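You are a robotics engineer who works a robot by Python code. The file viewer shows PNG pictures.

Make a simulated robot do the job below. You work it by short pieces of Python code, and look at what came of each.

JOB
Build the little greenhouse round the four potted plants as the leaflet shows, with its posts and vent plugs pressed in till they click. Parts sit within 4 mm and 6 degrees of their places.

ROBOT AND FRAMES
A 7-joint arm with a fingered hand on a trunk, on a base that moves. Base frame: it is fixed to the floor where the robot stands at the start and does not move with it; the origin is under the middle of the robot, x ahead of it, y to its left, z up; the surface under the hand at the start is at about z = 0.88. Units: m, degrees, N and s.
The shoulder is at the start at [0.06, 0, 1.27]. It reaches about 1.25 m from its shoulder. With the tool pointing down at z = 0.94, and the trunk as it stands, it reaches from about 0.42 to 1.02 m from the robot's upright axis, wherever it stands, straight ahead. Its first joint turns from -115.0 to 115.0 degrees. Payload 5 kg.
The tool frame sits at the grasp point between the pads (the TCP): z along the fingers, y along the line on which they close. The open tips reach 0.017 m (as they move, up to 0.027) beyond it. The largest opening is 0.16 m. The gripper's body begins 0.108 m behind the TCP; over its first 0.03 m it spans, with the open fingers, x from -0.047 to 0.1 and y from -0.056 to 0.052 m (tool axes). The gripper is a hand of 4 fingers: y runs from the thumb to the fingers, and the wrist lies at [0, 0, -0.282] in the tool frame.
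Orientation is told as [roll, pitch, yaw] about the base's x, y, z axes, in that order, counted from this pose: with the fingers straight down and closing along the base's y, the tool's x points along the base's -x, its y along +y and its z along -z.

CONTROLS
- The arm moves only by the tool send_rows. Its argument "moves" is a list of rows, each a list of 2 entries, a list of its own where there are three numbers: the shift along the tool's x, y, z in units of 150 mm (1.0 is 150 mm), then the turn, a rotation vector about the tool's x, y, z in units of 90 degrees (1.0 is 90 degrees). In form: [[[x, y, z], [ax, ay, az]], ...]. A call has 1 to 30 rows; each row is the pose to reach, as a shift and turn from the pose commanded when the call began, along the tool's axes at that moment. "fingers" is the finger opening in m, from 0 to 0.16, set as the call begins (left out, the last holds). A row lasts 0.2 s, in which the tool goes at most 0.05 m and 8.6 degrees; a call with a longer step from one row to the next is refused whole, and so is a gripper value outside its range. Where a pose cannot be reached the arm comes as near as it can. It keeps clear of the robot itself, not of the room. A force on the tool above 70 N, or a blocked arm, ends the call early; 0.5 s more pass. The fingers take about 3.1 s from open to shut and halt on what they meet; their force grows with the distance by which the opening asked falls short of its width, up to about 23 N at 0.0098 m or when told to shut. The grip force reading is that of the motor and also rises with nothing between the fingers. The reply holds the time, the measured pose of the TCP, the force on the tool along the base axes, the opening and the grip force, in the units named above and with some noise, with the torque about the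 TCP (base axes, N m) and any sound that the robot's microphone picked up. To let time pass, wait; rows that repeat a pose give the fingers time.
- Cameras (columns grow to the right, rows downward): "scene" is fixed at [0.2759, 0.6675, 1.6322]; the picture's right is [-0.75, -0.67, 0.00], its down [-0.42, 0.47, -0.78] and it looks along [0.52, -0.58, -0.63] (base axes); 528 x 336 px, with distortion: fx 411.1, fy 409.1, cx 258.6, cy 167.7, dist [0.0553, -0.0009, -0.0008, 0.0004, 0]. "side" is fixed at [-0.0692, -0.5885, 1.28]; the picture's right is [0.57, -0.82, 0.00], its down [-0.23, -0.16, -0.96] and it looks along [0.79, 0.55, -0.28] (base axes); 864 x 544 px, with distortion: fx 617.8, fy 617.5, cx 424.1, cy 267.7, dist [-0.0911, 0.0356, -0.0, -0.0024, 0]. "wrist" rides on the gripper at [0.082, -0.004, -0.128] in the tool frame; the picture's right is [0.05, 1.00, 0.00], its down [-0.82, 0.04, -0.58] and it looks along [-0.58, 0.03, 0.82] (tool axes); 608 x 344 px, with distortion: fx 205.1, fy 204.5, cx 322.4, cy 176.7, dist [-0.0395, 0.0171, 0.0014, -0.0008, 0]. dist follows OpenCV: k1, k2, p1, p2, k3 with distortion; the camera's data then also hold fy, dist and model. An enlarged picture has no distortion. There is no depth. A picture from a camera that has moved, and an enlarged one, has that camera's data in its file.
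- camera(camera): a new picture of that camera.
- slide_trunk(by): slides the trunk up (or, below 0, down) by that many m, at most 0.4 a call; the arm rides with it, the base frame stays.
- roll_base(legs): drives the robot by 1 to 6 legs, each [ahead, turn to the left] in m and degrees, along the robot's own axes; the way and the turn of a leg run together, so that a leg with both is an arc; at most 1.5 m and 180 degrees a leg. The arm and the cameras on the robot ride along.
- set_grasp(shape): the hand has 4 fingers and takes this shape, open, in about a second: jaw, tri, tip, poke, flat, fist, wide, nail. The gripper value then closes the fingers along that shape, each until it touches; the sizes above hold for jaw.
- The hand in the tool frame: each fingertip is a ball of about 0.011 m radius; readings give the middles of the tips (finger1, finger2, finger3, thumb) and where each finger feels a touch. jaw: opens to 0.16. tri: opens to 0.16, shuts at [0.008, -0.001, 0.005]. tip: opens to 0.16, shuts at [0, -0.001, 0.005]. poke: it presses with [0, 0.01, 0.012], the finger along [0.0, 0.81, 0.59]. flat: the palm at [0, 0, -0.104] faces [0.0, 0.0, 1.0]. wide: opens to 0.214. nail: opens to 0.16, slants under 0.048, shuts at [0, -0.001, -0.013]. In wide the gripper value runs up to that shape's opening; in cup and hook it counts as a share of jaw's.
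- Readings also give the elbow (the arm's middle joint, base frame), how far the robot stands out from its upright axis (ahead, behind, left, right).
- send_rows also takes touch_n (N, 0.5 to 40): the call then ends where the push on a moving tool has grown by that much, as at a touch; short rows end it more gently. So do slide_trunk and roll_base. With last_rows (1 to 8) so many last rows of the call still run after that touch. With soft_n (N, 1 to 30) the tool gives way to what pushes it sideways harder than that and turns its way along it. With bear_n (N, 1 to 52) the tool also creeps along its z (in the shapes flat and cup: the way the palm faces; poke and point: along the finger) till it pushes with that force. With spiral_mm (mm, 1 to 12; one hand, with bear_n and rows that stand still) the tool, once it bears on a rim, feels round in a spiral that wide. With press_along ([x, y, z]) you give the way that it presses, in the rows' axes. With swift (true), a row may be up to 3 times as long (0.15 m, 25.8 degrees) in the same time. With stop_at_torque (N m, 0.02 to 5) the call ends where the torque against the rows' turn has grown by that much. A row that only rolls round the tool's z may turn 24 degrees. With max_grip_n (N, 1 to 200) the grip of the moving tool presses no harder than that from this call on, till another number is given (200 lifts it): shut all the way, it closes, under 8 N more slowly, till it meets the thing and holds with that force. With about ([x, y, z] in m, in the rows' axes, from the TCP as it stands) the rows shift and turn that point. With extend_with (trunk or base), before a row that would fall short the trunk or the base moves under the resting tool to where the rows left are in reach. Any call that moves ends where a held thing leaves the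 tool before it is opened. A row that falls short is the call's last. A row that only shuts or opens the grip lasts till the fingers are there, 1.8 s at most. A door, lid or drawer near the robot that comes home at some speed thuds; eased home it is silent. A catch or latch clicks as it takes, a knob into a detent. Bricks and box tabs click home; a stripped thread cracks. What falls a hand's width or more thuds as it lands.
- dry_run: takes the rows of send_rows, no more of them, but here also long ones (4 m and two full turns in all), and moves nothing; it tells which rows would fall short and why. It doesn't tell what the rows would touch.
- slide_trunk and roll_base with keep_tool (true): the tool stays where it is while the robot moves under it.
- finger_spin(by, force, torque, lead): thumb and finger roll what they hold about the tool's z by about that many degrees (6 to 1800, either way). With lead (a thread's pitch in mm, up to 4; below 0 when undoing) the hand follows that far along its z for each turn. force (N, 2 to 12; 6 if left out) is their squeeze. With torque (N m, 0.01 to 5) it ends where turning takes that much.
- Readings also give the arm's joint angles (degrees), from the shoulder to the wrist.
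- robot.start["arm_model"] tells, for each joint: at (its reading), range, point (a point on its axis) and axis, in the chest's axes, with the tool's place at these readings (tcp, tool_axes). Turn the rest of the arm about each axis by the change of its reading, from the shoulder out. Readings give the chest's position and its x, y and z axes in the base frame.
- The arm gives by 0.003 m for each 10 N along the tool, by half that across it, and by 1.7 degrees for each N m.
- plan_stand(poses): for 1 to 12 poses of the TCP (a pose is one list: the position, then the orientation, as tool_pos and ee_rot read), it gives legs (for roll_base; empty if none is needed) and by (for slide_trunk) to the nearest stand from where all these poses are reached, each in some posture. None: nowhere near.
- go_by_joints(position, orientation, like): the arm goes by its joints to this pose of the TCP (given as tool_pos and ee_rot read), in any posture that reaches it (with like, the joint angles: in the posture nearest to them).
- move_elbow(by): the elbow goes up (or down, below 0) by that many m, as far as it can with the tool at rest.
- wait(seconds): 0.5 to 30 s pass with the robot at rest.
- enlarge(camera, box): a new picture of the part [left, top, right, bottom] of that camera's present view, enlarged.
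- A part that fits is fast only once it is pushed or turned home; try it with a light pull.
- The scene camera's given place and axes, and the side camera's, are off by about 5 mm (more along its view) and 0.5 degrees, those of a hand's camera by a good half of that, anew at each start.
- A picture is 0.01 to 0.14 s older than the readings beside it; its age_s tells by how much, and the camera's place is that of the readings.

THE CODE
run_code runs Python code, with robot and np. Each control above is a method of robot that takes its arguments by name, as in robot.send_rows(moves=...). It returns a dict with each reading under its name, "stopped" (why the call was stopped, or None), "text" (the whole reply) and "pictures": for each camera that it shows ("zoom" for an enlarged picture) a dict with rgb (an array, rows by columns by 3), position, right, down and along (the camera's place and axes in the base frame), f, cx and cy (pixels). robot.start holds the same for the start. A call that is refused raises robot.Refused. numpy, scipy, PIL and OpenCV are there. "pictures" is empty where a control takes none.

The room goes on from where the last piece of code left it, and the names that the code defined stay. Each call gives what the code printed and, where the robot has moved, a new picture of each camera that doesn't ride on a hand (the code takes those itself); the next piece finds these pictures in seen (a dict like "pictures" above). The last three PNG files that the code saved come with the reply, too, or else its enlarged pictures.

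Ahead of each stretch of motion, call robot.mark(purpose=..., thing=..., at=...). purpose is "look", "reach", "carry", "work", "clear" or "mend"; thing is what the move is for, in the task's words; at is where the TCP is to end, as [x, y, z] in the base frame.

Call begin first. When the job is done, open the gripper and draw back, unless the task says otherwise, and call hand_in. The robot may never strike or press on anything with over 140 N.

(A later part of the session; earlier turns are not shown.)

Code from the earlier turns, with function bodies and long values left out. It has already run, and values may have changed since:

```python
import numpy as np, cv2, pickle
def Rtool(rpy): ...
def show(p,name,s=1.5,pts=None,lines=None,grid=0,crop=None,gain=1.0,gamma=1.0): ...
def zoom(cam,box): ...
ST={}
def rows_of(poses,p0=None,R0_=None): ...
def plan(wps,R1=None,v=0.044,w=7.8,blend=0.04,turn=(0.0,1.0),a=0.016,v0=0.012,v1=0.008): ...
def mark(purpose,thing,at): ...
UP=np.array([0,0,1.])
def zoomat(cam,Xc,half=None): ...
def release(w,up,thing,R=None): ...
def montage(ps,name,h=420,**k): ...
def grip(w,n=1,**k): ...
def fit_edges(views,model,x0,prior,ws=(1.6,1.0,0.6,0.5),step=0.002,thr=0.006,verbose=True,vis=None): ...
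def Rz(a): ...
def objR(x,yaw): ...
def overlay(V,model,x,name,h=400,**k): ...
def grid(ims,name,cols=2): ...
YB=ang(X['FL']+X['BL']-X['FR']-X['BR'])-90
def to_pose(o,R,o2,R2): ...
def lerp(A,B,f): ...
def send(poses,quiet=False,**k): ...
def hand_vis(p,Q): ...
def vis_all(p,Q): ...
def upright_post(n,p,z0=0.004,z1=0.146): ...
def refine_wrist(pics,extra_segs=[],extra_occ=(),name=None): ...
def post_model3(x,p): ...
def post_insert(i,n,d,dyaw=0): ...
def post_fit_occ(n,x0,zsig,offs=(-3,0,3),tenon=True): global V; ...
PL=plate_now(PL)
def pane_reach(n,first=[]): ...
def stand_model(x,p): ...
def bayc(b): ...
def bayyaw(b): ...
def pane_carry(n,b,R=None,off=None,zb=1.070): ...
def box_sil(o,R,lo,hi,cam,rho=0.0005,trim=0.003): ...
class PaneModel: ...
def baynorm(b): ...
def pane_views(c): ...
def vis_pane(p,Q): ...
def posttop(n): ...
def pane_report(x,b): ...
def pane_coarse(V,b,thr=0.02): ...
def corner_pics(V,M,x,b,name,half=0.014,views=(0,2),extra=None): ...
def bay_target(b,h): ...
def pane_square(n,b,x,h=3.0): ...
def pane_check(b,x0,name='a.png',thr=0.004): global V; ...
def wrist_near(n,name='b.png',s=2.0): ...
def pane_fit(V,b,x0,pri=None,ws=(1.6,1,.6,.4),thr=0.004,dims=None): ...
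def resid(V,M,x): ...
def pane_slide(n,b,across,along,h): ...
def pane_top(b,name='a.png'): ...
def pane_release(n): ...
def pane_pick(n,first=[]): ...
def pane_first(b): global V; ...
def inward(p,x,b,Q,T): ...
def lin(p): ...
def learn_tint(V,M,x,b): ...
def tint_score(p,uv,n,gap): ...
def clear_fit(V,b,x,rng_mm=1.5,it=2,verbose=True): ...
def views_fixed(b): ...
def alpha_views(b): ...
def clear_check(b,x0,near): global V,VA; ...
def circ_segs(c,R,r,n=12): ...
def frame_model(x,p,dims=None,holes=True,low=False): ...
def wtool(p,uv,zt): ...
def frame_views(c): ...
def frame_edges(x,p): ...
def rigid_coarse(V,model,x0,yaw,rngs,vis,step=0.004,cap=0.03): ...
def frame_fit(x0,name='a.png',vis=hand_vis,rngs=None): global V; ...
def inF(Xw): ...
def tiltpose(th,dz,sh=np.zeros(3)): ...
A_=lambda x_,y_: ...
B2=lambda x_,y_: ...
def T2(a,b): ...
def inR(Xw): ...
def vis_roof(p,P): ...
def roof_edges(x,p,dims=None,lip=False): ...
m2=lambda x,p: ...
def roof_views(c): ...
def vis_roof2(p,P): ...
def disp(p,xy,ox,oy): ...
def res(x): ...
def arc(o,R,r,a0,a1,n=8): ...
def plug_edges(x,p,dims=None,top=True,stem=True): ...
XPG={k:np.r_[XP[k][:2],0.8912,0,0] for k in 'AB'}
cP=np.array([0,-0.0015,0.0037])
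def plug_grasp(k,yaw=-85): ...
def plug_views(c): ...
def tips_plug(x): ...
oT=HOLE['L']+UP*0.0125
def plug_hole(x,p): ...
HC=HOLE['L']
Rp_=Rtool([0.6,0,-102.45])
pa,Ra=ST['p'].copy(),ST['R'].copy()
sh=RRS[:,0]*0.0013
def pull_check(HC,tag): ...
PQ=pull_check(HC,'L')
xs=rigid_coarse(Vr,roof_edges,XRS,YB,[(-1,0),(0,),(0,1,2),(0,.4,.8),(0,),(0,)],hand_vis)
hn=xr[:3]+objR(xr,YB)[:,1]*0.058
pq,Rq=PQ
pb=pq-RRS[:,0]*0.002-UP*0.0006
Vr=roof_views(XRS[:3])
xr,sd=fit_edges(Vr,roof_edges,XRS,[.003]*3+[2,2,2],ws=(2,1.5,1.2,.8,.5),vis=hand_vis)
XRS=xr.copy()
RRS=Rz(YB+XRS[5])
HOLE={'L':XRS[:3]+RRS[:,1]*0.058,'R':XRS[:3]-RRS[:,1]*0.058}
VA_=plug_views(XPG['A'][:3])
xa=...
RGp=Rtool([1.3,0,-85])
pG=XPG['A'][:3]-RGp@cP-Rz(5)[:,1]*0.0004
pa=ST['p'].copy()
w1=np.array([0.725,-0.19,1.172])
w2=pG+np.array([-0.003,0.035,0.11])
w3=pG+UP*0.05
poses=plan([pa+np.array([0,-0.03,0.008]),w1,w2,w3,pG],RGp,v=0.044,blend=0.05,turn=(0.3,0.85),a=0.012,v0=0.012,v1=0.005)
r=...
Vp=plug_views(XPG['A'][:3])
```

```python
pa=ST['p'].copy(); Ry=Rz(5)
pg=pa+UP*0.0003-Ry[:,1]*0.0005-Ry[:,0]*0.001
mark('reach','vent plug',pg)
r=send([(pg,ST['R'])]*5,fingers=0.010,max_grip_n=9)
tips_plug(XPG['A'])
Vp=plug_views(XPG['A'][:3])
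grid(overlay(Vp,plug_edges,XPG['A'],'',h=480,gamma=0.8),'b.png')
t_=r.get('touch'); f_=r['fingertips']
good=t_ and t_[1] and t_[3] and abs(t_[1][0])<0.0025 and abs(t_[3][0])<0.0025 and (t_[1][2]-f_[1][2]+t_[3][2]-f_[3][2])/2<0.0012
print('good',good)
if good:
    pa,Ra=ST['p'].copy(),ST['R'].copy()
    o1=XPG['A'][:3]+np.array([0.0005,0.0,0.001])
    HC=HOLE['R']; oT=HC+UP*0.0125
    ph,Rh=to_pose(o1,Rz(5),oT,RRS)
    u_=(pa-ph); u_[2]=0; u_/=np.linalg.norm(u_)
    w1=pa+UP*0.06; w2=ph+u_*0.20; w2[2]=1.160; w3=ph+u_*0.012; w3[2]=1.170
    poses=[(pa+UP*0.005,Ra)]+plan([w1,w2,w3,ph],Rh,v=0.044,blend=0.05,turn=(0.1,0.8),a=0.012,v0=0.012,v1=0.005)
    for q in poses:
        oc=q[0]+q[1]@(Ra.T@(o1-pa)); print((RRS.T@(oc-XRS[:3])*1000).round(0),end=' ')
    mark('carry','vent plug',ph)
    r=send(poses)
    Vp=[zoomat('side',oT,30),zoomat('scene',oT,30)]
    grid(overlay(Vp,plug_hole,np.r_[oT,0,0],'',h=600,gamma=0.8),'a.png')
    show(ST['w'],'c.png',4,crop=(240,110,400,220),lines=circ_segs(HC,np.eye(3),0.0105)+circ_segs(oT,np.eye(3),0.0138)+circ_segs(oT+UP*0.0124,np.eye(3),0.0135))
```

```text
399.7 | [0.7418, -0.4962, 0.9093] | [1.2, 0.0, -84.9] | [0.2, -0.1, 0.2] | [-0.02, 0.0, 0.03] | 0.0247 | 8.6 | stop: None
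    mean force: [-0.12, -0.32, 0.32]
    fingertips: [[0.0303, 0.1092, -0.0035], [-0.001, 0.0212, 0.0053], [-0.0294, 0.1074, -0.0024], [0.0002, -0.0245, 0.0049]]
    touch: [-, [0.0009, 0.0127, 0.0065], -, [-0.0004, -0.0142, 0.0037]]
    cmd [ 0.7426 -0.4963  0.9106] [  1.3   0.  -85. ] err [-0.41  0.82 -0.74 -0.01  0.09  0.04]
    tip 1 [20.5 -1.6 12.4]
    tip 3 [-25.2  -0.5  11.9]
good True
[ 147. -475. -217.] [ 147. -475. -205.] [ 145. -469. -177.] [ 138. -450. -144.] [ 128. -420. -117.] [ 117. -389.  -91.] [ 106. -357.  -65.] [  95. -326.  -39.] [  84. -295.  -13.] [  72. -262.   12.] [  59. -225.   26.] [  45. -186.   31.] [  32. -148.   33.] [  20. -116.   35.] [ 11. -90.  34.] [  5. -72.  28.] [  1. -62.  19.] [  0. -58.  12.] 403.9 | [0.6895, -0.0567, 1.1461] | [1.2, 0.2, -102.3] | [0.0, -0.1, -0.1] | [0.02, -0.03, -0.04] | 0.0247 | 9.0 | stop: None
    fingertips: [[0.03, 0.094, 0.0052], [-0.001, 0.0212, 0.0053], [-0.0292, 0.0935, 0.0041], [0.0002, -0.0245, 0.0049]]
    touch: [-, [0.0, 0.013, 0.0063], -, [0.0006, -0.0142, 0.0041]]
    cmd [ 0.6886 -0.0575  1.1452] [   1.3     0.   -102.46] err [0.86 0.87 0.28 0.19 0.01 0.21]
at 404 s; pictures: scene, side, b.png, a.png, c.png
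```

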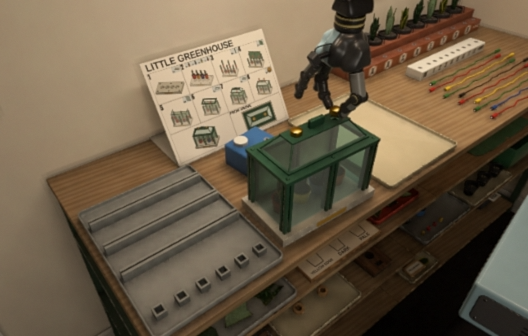

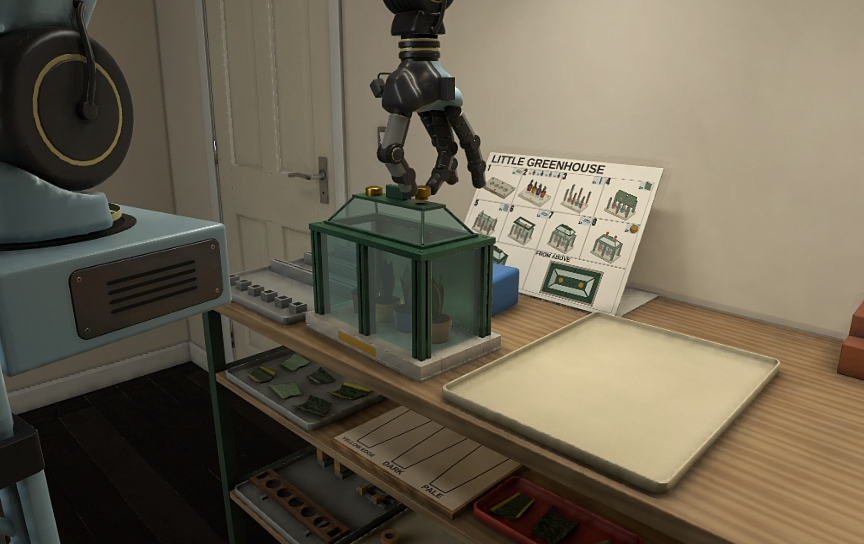

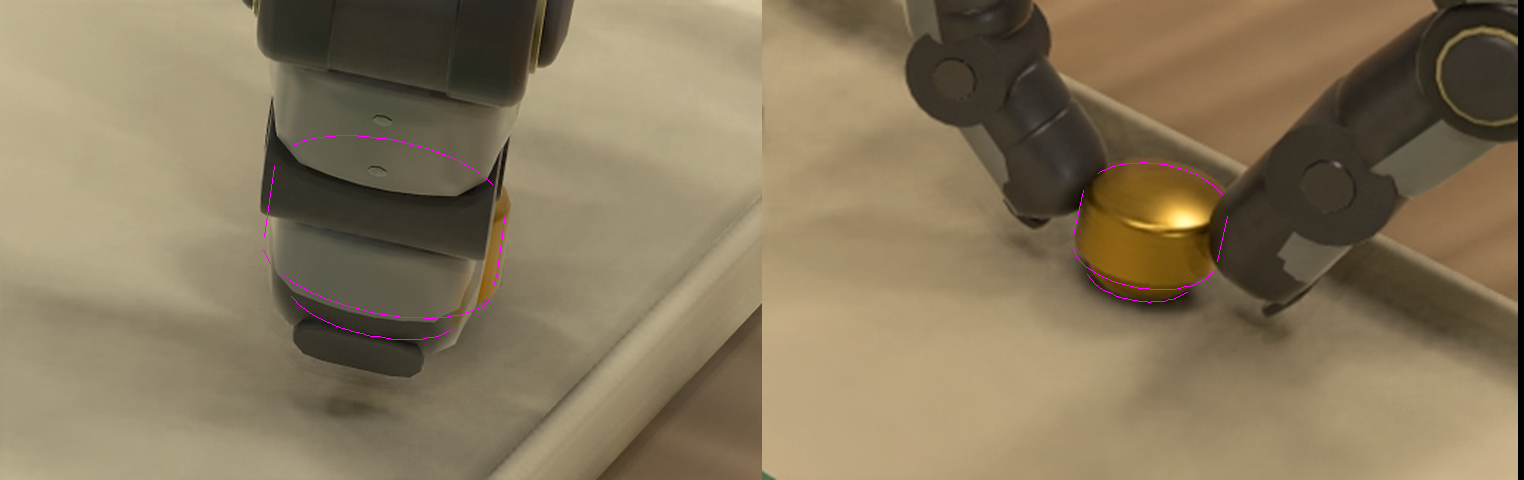

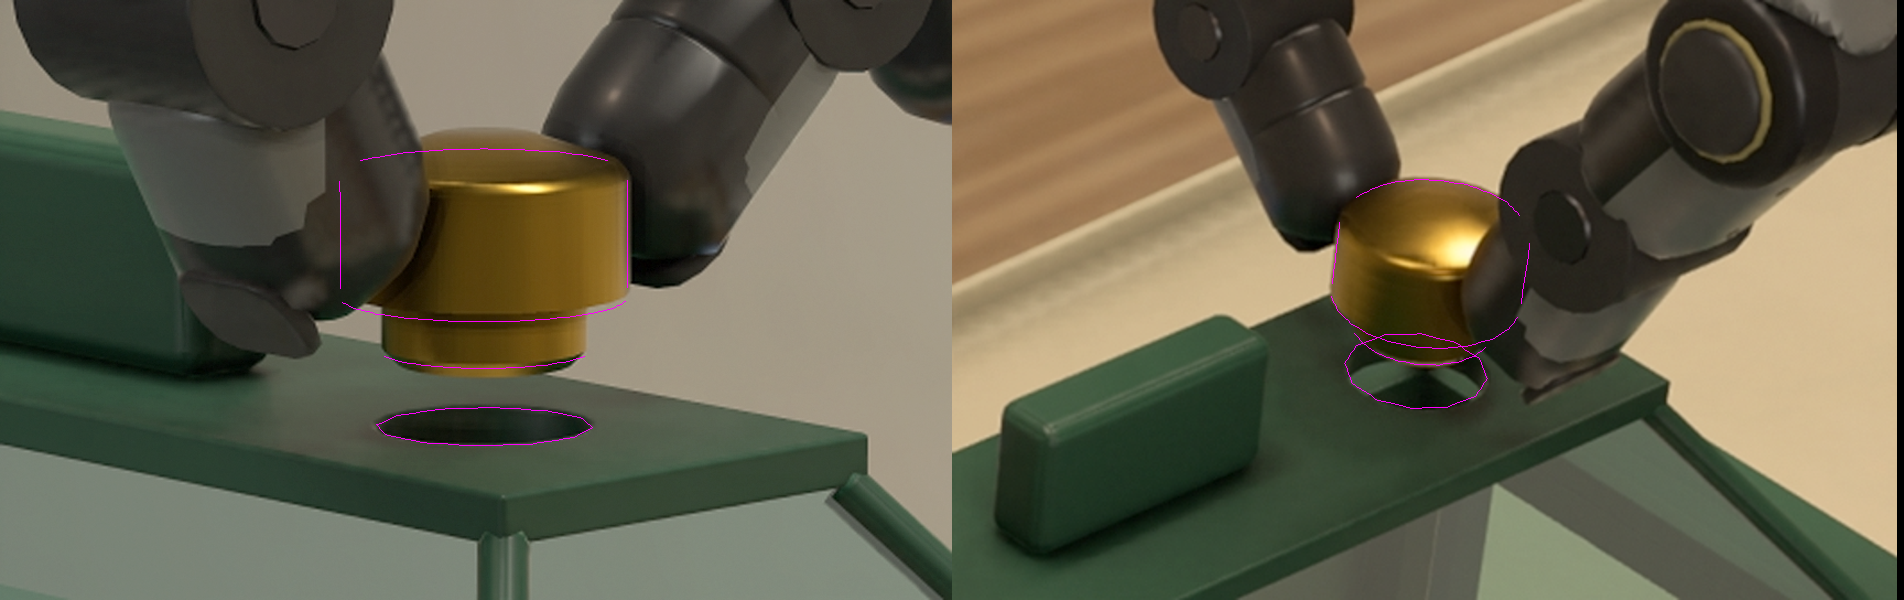

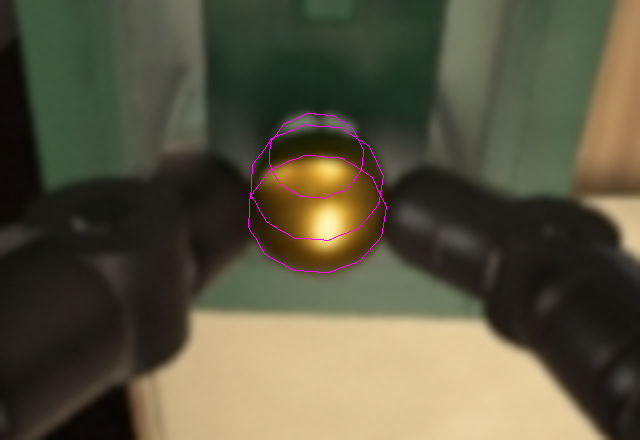

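```python
pa,Ra=ST['p'].copy(),ST['R'].copy()
poses=[(pa-UP*dz,Ra) for dz in (0.002,0.005,0.0073,0.0086)]
mark('carry','vent plug',poses[-1][0])
r=send(poses)
if r['ft_force'][2]<5:
    pa=ST['p'].copy(); sh=-RRS[:,0]*0.0007
    poses=[(pa+sh*f-UP*dz,Ra) for dz,f in ((0,0.3),(0.001,0.6),(0.0035,1),(0.0065,1),(0.0095,1),(0.012,1),(0.014,1),(0.016,1))]
    mark('work','vent plug',pa-UP*0.005)
    r=send(poses,fingers=0.0,max_grip_n=200,touch_n=26)
print(r.get('heard'))
Vp=[zoomat('side',oT,30),zoomat('scene',oT,30)]
grid(overlay(Vp,plug_hole,np.r_[HC,0,0],'',h=600,gamma=0.8),'a.png')
tips_plug(np.r_[HC,0,0])
```

```text
405.0 | [0.688, -0.0562, 1.1376] | [1.2, 0.2, -102.3] | [-1.0, 1.0, 3.9] | [0.0, 0.07, 0.01] | 0.0248 | 9.2 | stop: None
    fingertips: [[0.03, 0.094, 0.0052], [-0.001, 0.0212, 0.0053], [-0.0292, 0.0935, 0.0041], [-0.0001, -0.0242, 0.0027]]
    touch: [-, [0.0, 0.0127, 0.0064], -, [-0.0002, -0.0137, 0.0043]]
    cmd [ 0.6886 -0.0575  1.1366] [   1.3     0.   -102.46] err [-0.2   1.83  0.84  0.26  0.07  0.17]
407.4 | [0.6892, -0.058, 1.1331] | [1.9, -0.1, -102.3] | [0.3, 0.6, 3.7] | [-0.03, -0.09, -0.01] | 0.0234 | 23.2 | stop: stopped in row 8: the force on the tool changed by as much as was asked; the commanded pose now lies on the row's line, as far along as the tool got
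    fingertips: [[0.0297, 0.0945, 0.0039], [-0.0003, 0.0198, 0.0057], [-0.0292, 0.0935, 0.0041], [-0.0001, -0.0242, 0.0027]]
    touch: [-, [-0.0001, 0.0141, 0.008], -, [-0.0005, -0.0149, 0.0043]]
    heard: snap
    stopped in row 8: the force on the tool changed by as much as was asked; the commanded pose now lies on the row's line, as far along as the tool got
    cmd [ 0.6879 -0.0574  1.1316] [   1.31   -0.07 -102.47] err [ 2.15 -0.95  1.15 -0.13 -0.57  0.14]
snap
    tip 1 [20.1 -1.5 13. ]
    tip 3 [-23.9  -1.5  14.5]
at 407 s; pictures: scene, side, a.png
```

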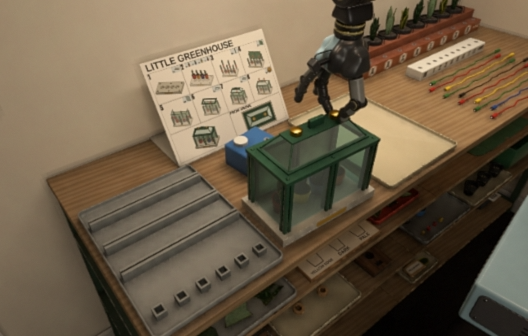

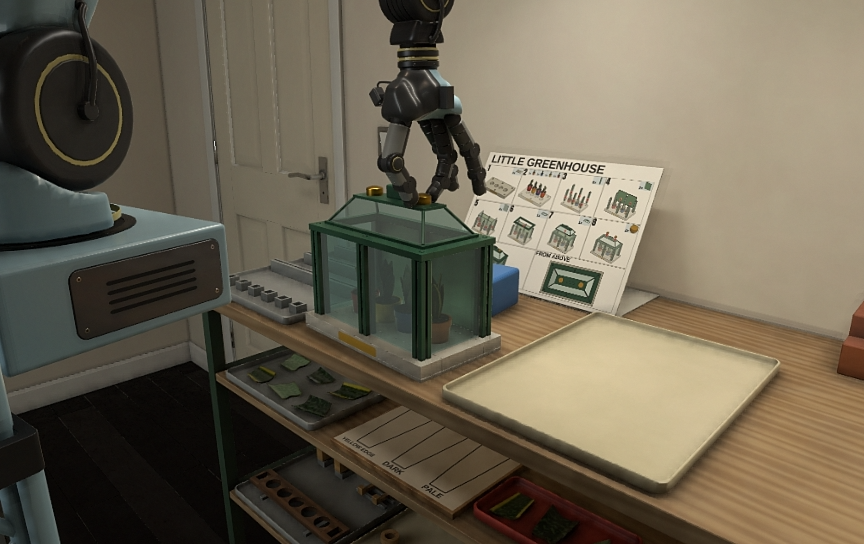

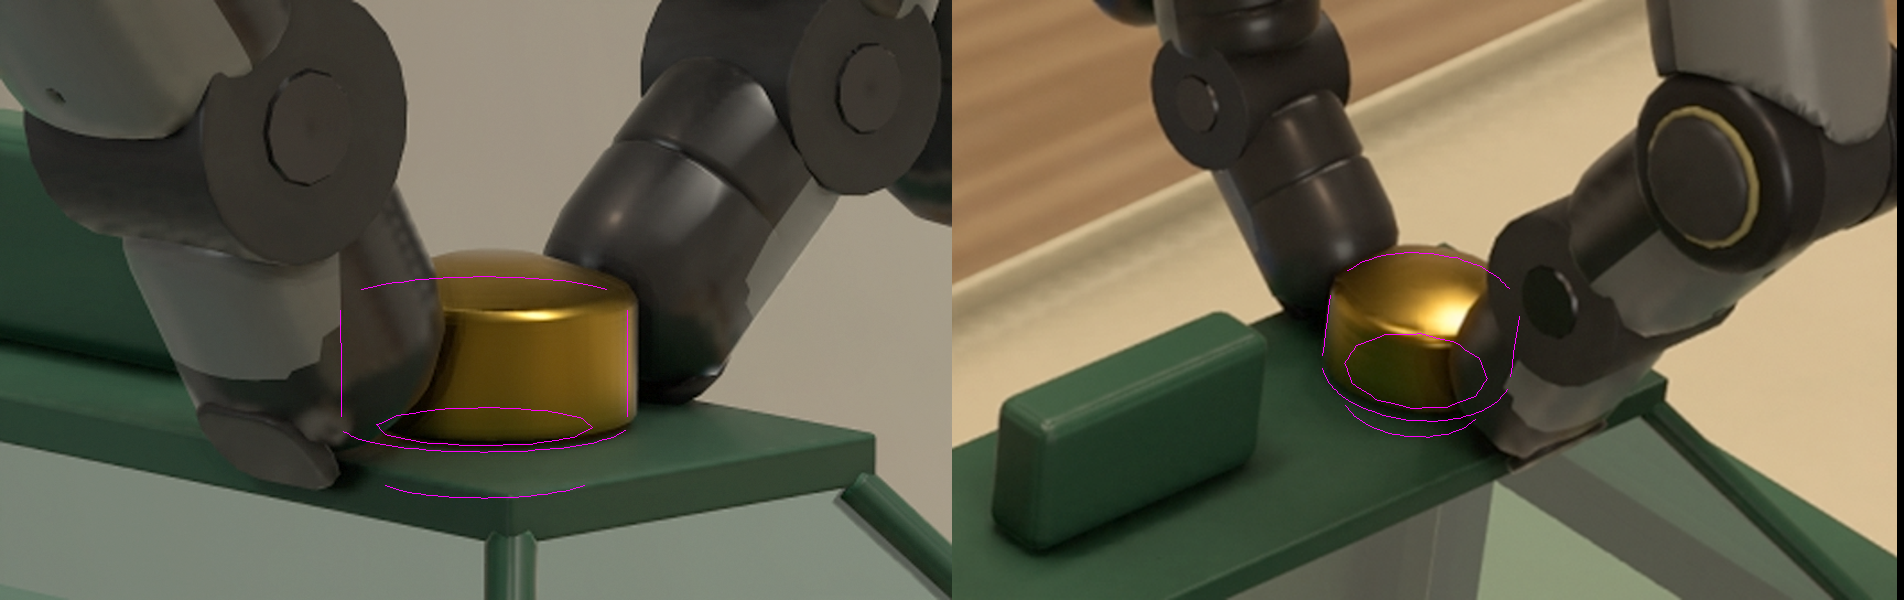

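```python
pa,Ra=ST['p'].copy(),ST['R'].copy()
mark('work','vent plug',pa+UP*0.004)
r=send([(pa+UP*0.002,Ra),(pa+UP*0.0042,Ra),(pa+UP*0.0042,Ra)],max_grip_n=12)
Vr=roof_views(XRS[:3])
xs=rigid_coarse(Vr,roof_edges,XRS,YB,[(-1,0,1),(-1,0),(0,1,2),(0,-.4,-.8),(0,),(0,)],hand_vis)
xr,sd=fit_edges(Vr,roof_edges,xs,[.003]*3+[2,2,2],ws=(1.5,1.2,.8,.5),vis=hand_vis)
hn=xr[:3]-objR(xr,YB)[:,1]*0.058
print(xr,'hole rose',(hn-HC)*1000)
Vp=[zoomat('side',oT,30),zoomat('scene',oT,30)]
grid(overlay(Vp,plug_hole,np.r_[hn,xr[3:5]],'',h=600,gamma=0.8),'a.png')
show(Vr[0],'b.png',1.5,gamma=0.8)
```

```text
408.5 | [0.6883, -0.0574, 1.1354] | [1.6, 0.1, -102.3] | [-0.4, 1.4, -1.9] | [-0.01, 0.0, -0.03] | 0.0232 | 12.0 | stop: None
    fingertips: [[0.0297, 0.0945, 0.0039], [-0.0003, 0.0198, 0.0057], [-0.0292, 0.0935, 0.0041], [-0.0007, -0.024, 0.004]]
    touch: [-, [0.0002, 0.0124, 0.0052], -, [0.0, -0.0148, 0.004]]
    cmd [ 0.6879 -0.0574  1.1358] [   1.31   -0.07 -102.47] err [-0.16  0.53 -0.59  0.15 -0.33  0.13]
    fit: n [607, 401, 287] med|r| mm 0.079 inl 0.95
[ 0.7006 -0.0002  1.1153 -0.4459  0.1243  0.0037] hole rose [-0.9336 -0.1054  1.505 ]
at 409 s; pictures: scene, side, a.png, b.png
```

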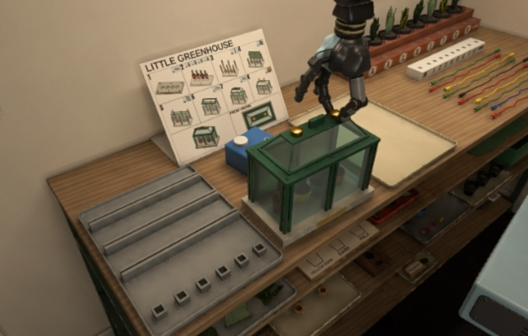

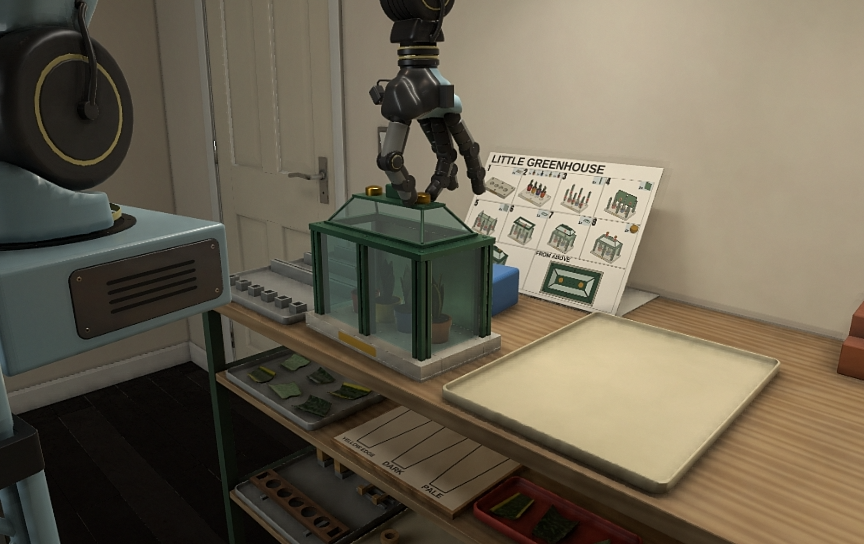

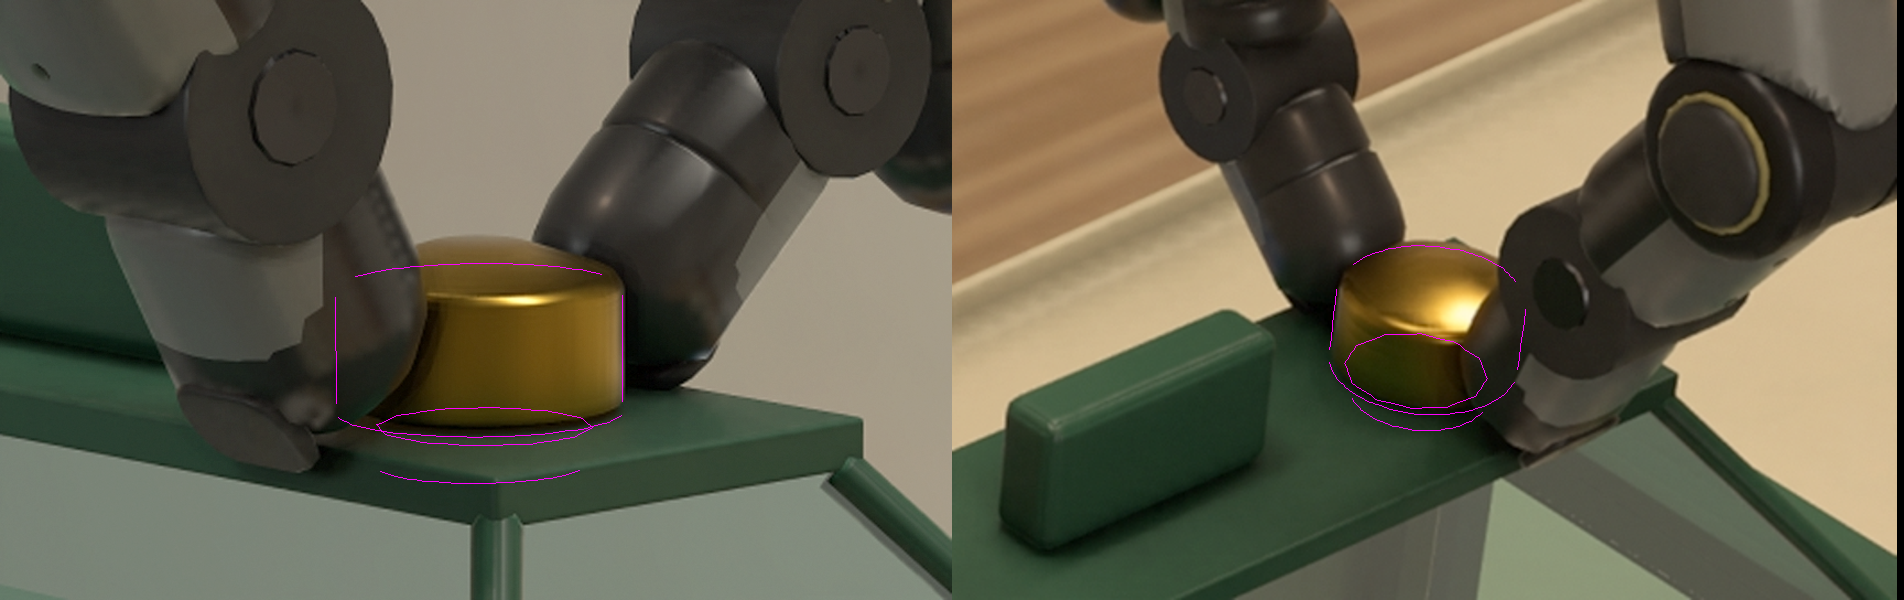

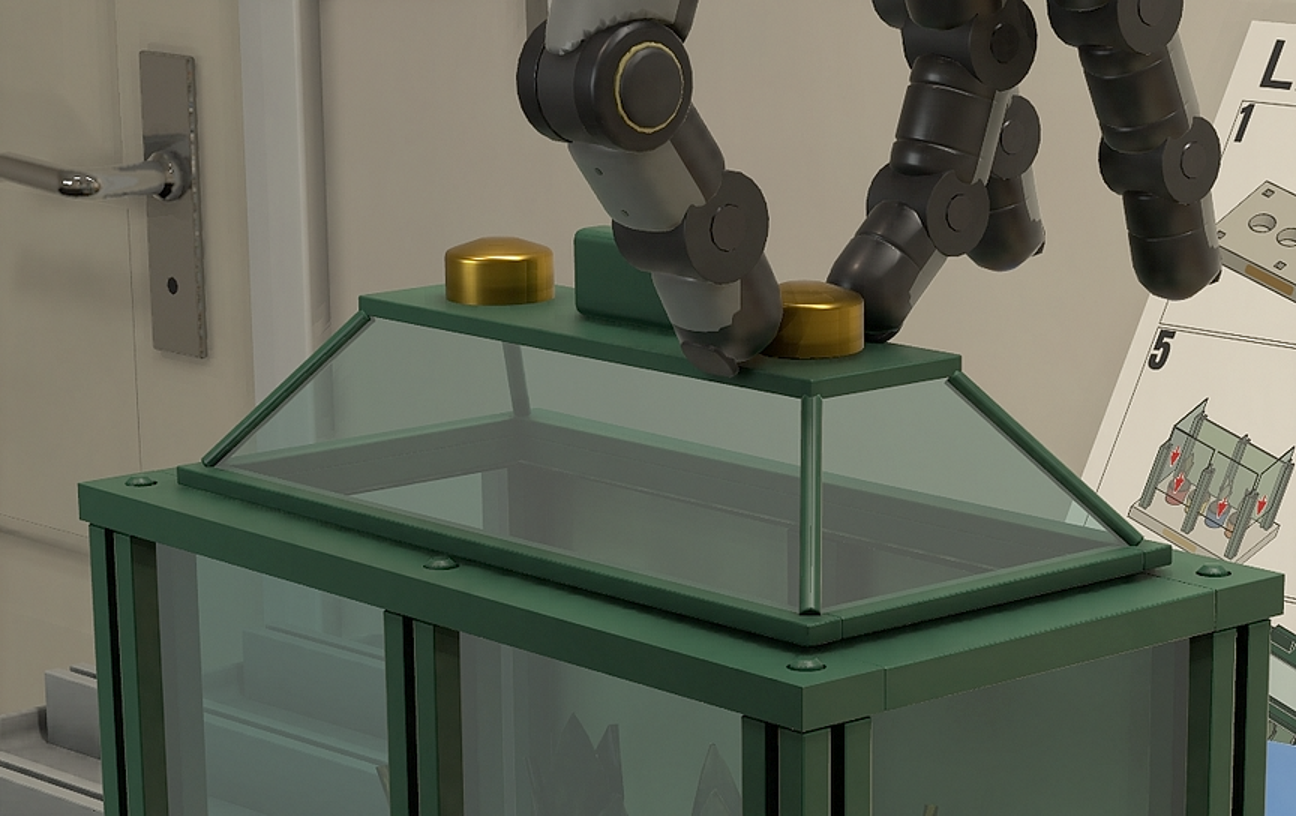

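```python
pa,Ra=ST['p'].copy(),ST['R'].copy()
mark('work','vent plug',pa-UP*0.0025)
r=send([(pa-UP*0.0013,Ra),(pa-UP*0.0025,Ra)],quiet=True)
pa,Ra=ST['p'].copy(),ST['R'].copy()
pu=np.r_[(hn+RRS[:,0]*0.0004-RRS[:,1]*0.0009)[:2],1.1525]
mark('clear','vent plug',pu)
r=send([(pa,Ra)]+[lerp((pa,Ra),(pu,Rp_),f) for f in (0.1,0.38,0.72,0.93,1)],fingers=0.036)
Vr=roof_views(XRS[:3])
xr,sd=fit_edges(Vr,roof_edges,XRS,[.003]*3+[2,2,2],ws=(1.5,1.2,.8,.5),vis=hand_vis)
print('roof',xr,(xr[:2]-PL[:2])*1000); XRS=xr.copy(); RRS=Rz(YB+XRS[5])
HOLE={'L':XRS[:3]+RRS[:,1]*0.058,'R':XRS[:3]-RRS[:,1]*0.058}; HC=HOLE['R']
def plug_seat(k):
    Vq=[zoomat('side',HOLE[k]+UP*0.006,24),zoomat('scene',HOLE[k]+UP*0.006,18)]
    m=lambda x,p: plug_edges(np.r_[x[:3],0,0],p,stem=False,top=p['position'][1]>0.5)
    x,sd=fit_edges(Vq,m,HOLE[k]+UP*0.0006,[.003]*3,ws=(1.2,.8,.5,.4),step=0.0007,vis=hand_vis)
    print(k,'plug from seat mm',((x-HOLE[k])*1000).round(2)); return Vq
q1=plug_seat('L'); q2=plug_seat('R')
montage([q1[0],q2[0]],'a.png',h=560,gamma=0.75)
tips_plug(np.r_[HC,0,0])
```

```text
cmd [ 0.6879 -0.0574  1.1333] [   1.31   -0.07 -102.47] err [ 0.38 -0.27 -0.01  0.17 -0.34  0.1 ]
411.7 | [0.6891, -0.0557, 1.1525] | [0.9, 0.1, -102.2] | [0.2, 0.7, -0.5] | [0.01, -0.02, -0.01] | 0.0372 | 0.0 | stop: None
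    fingertips: [[0.0302, 0.1255, -0.0156], [0.0003, 0.0295, 0.0064], [-0.0308, 0.1233, -0.0128], [-0.0002, -0.0303, 0.0039]]
    cmd [ 0.6881 -0.0578  1.1525] [   0.6     0.   -102.45] err [ 1.58  1.33 -0.12 -0.05 -0.33  0.17]
    fit: n [628, 400, 316] med|r| mm 0.059 inl 0.96
roof [ 0.7013 -0.0005  1.1143  0.0165  0.0245  0.1022] [ 0.6129 -0.5897]
    fit: n [78, 118] med|r| mm 0.071 inl 1.0
L plug from seat mm [-0.11  0.03  0.14]
    fit: n [78, 101] med|r| mm 0.068 inl 0.97
R plug from seat mm [-0.36 -0.24  1.21]
    tip 1 [29.2  1.8 31.5]
    tip 3 [-30.6   1.1  33. ]
at 412 s; pictures: scene, side, a.png
```

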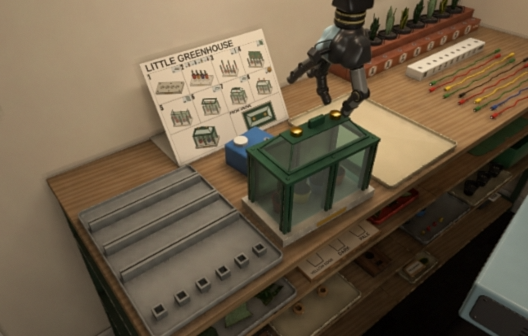

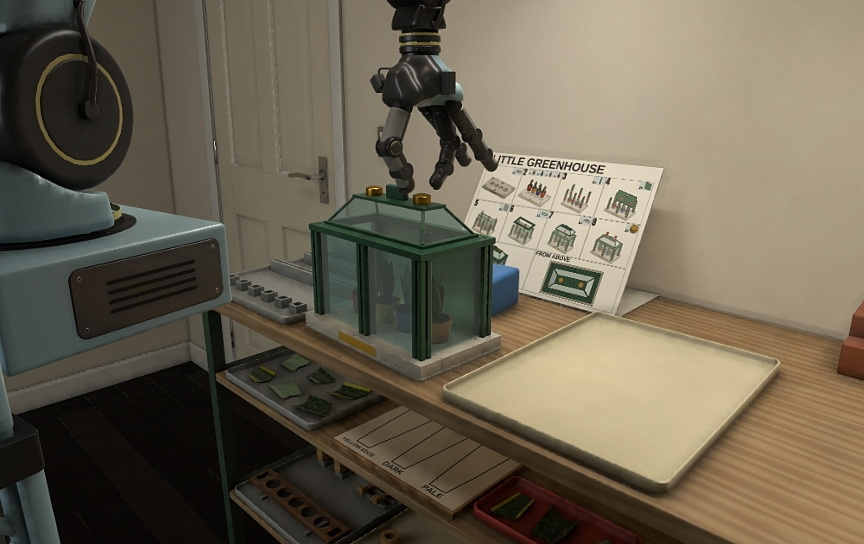

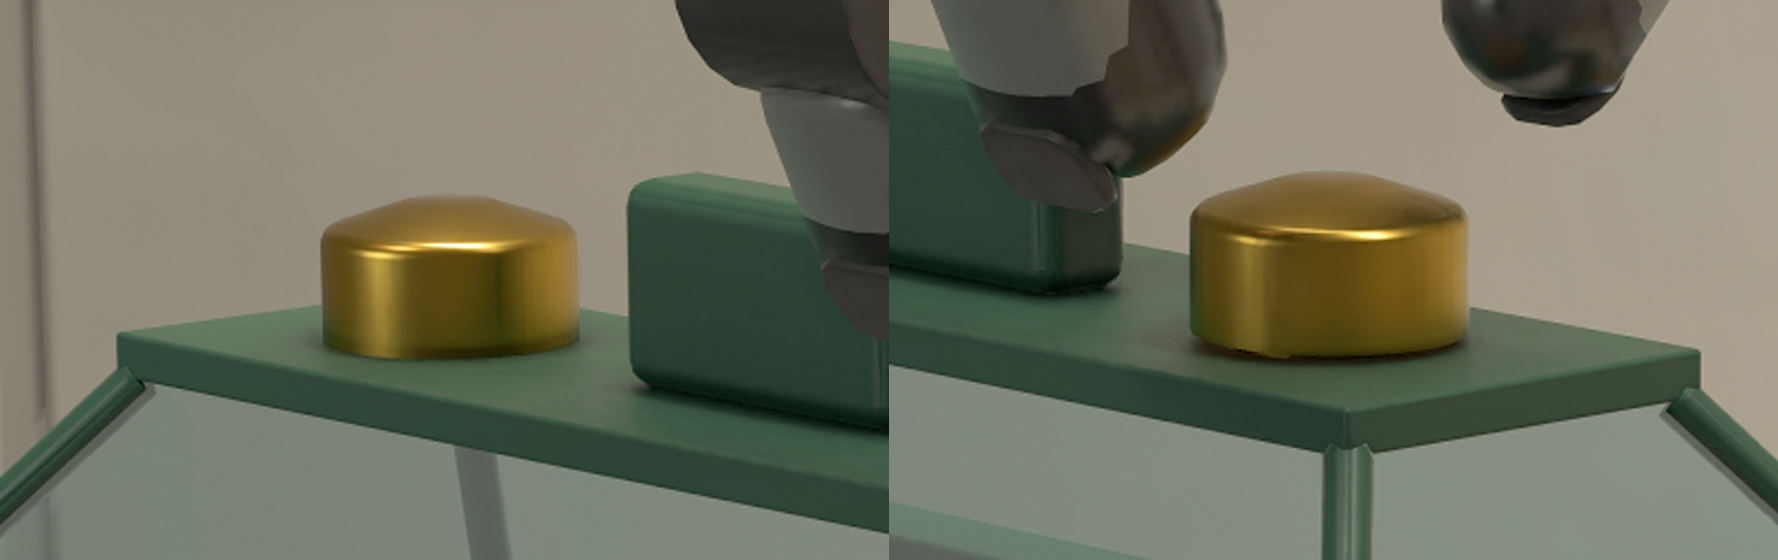

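```python
pa,Ra=ST['p'].copy(),ST['R'].copy()
sh=-RRS[:,1]*0.0008-RRS[:,0]*0.0004
poses=[(pa+sh*f-UP*dz,Ra) for f,dz in ((0.4,0),(0.8,0.0003),(1,0.001),(1,0.002))]+[(pa+sh-UP*dz,Ra) for dz in (0.0045,0.0075,0.0105,0.013,0.0155,0.018,0.020)]
mark('work','vent plug',pa+sh-UP*0.0055)
r=send(poses,fingers=0.0,max_grip_n=200,touch_n=24)
print(r.get('heard'))
Vr=roof_views(XRS[:3])
xr,sd=fit_edges(Vr,roof_edges,XRS,[.003]*3+[2,2,2],ws=(1.5,1.2,.8,.5),vis=hand_vis)
print('roof',xr,(xr[:2]-PL[:2])*1000); XRS=xr.copy(); RRS=Rz(YB+XRS[5])
HOLE={'L':XRS[:3]+RRS[:,1]*0.058,'R':XRS[:3]-RRS[:,1]*0.058}; HC=HOLE['R']
q1=plug_seat('L'); q2=plug_seat('R')
montage([q1[0],q2[0]],'a.png',h=560,gamma=0.75)
```

```text
415.6 | [0.6875, -0.0584, 1.1475] | [0.8, 0.2, -102.2] | [-1.1, 0.5, 4.3] | [-0.03, 0.03, 0.01] | 0.0 | 22.5 | stop: stopped in row 10: the force on the tool changed by as much as was asked; the commanded pose now lies on the row's line, as far along as the tool got
    fingertips: [[0.0297, 0.0953, 0.0043], [-0.0001, 0.0085, 0.0048], [-0.0302, 0.0976, 0.0042], [-0.0005, -0.0065, 0.0034]]
    stopped in row 10: the force on the tool changed by as much as was asked; the commanded pose now lies on the row's line, as far along as the tool got
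    cmd [ 0.6875 -0.0583  1.1473] [   0.59    0.05 -102.47] err [ 0.93  0.33 -0.38  0.03 -0.28  0.22]
None
    fit: n [623, 405, 319] med|r| mm 0.066 inl 0.97
roof [ 0.7013 -0.0005  1.1142  0.0276  0.0361  0.124 ] [ 0.6509 -0.6064]
    fit: n [78, 118] med|r| mm 0.072 inl 1.0
L plug from seat mm [-0.1   0.03  0.12]
    fit: n [78, 79] med|r| mm 0.083 inl 0.99
R plug from seat mm [-0.26  0.08  0.17]
at 416 s; pictures: scene, side, a.png
```

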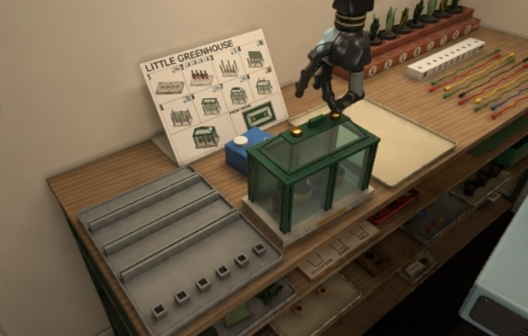

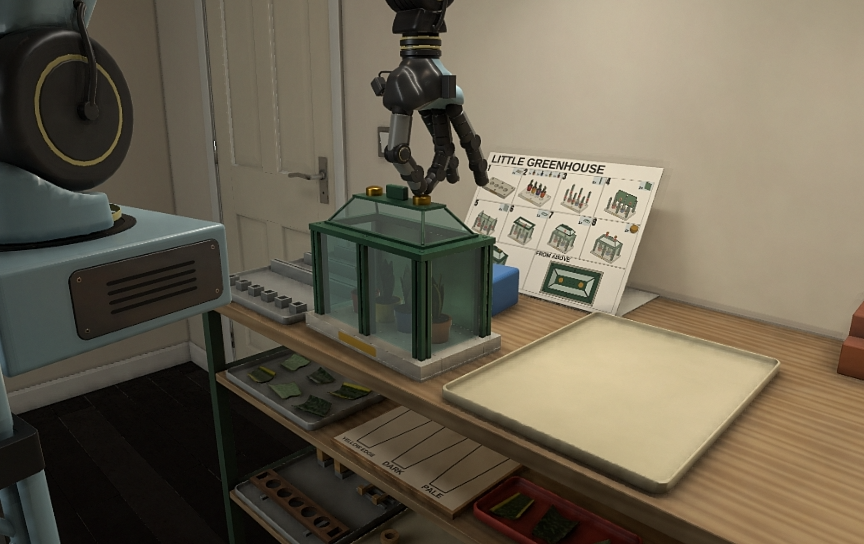

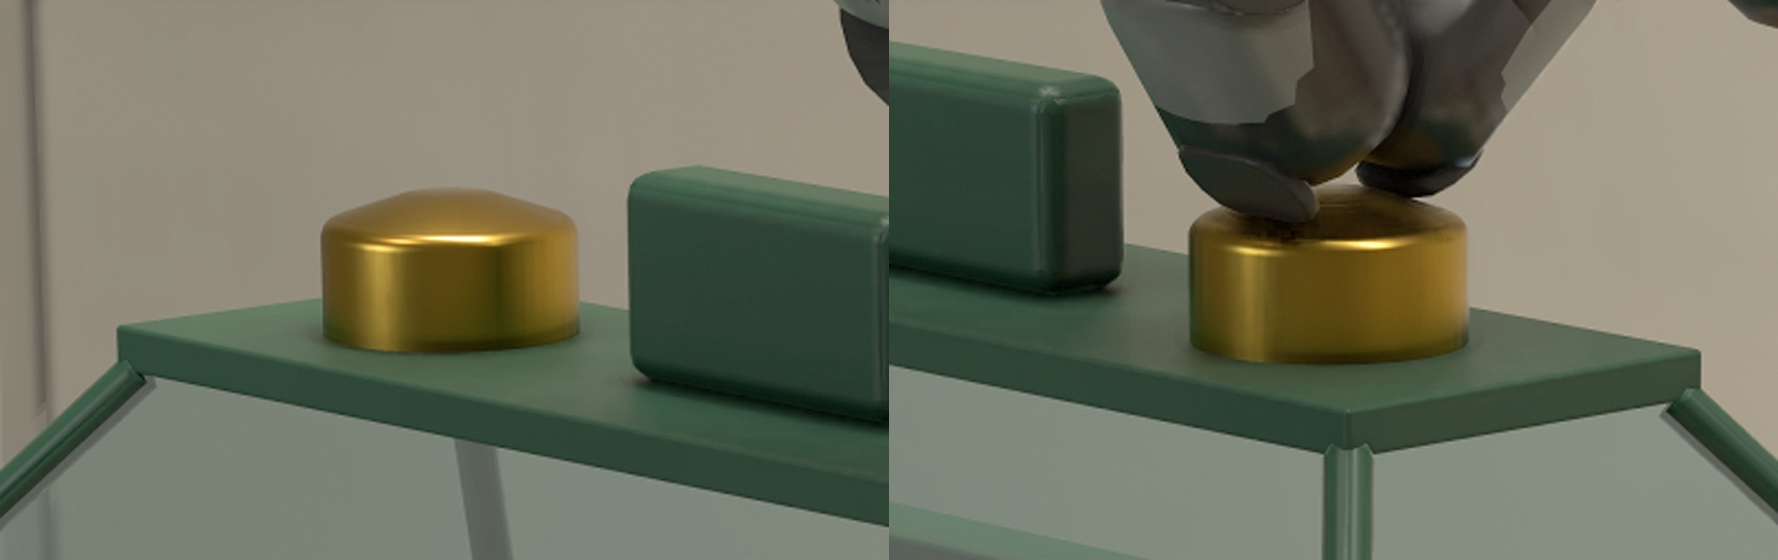

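```python
pa,Ra=ST['p'].copy(),ST['R'].copy()
pe=np.array([0.64,-0.29,1.25])
poses=[(pa+UP*0.005,Ra)]+plan([pa+UP*0.06,pe],Ra,v=0.035,blend=0.05,a=0.010,v0=0.012,v1=0.006)
d=robot.dry_run(moves=rows_of(poses)); print(len(poses),d['text'][:60])
mark('clear','greenhouse',pe)
r=send(poses,fingers=0.10)
g1=zoomat('side',np.array([0.70,0.0,1.005]),175); g2=zoomat('scene',np.array([0.70,0.0,1.0]),115)
show(g1,'a.png',1.7,gamma=0.8); show(g2,'b.png',2.6,gamma=0.8)
zl=zoom('scene',[140,25,300,170]); show(zl,'c.png',3)
```

```text
12 every row is in reach
fingertips at the last pose, as now be
418.5 | [0.6386, -0.2905, 1.2495] | [0.8, 0.2, -102.4] | [-0.4, -0.3, -0.3] | [0.0, 0.0, 0.03] | 0.0969 | 0.1 | stop: None
    fingertips: [[0.0299, 0.1245, -0.0151], [-0.0005, 0.0597, 0.0075], [-0.0299, 0.1239, -0.0137], [0.0003, -0.0623, 0.0041]]
    cmd [ 0.64 -0.29  1.25] [   0.59    0.05 -102.47] err [-1.03 -0.73 -0.85  0.02 -0.27  0.11]
at 418 s; pictures: scene, side, a.png, b.png, c.png
```

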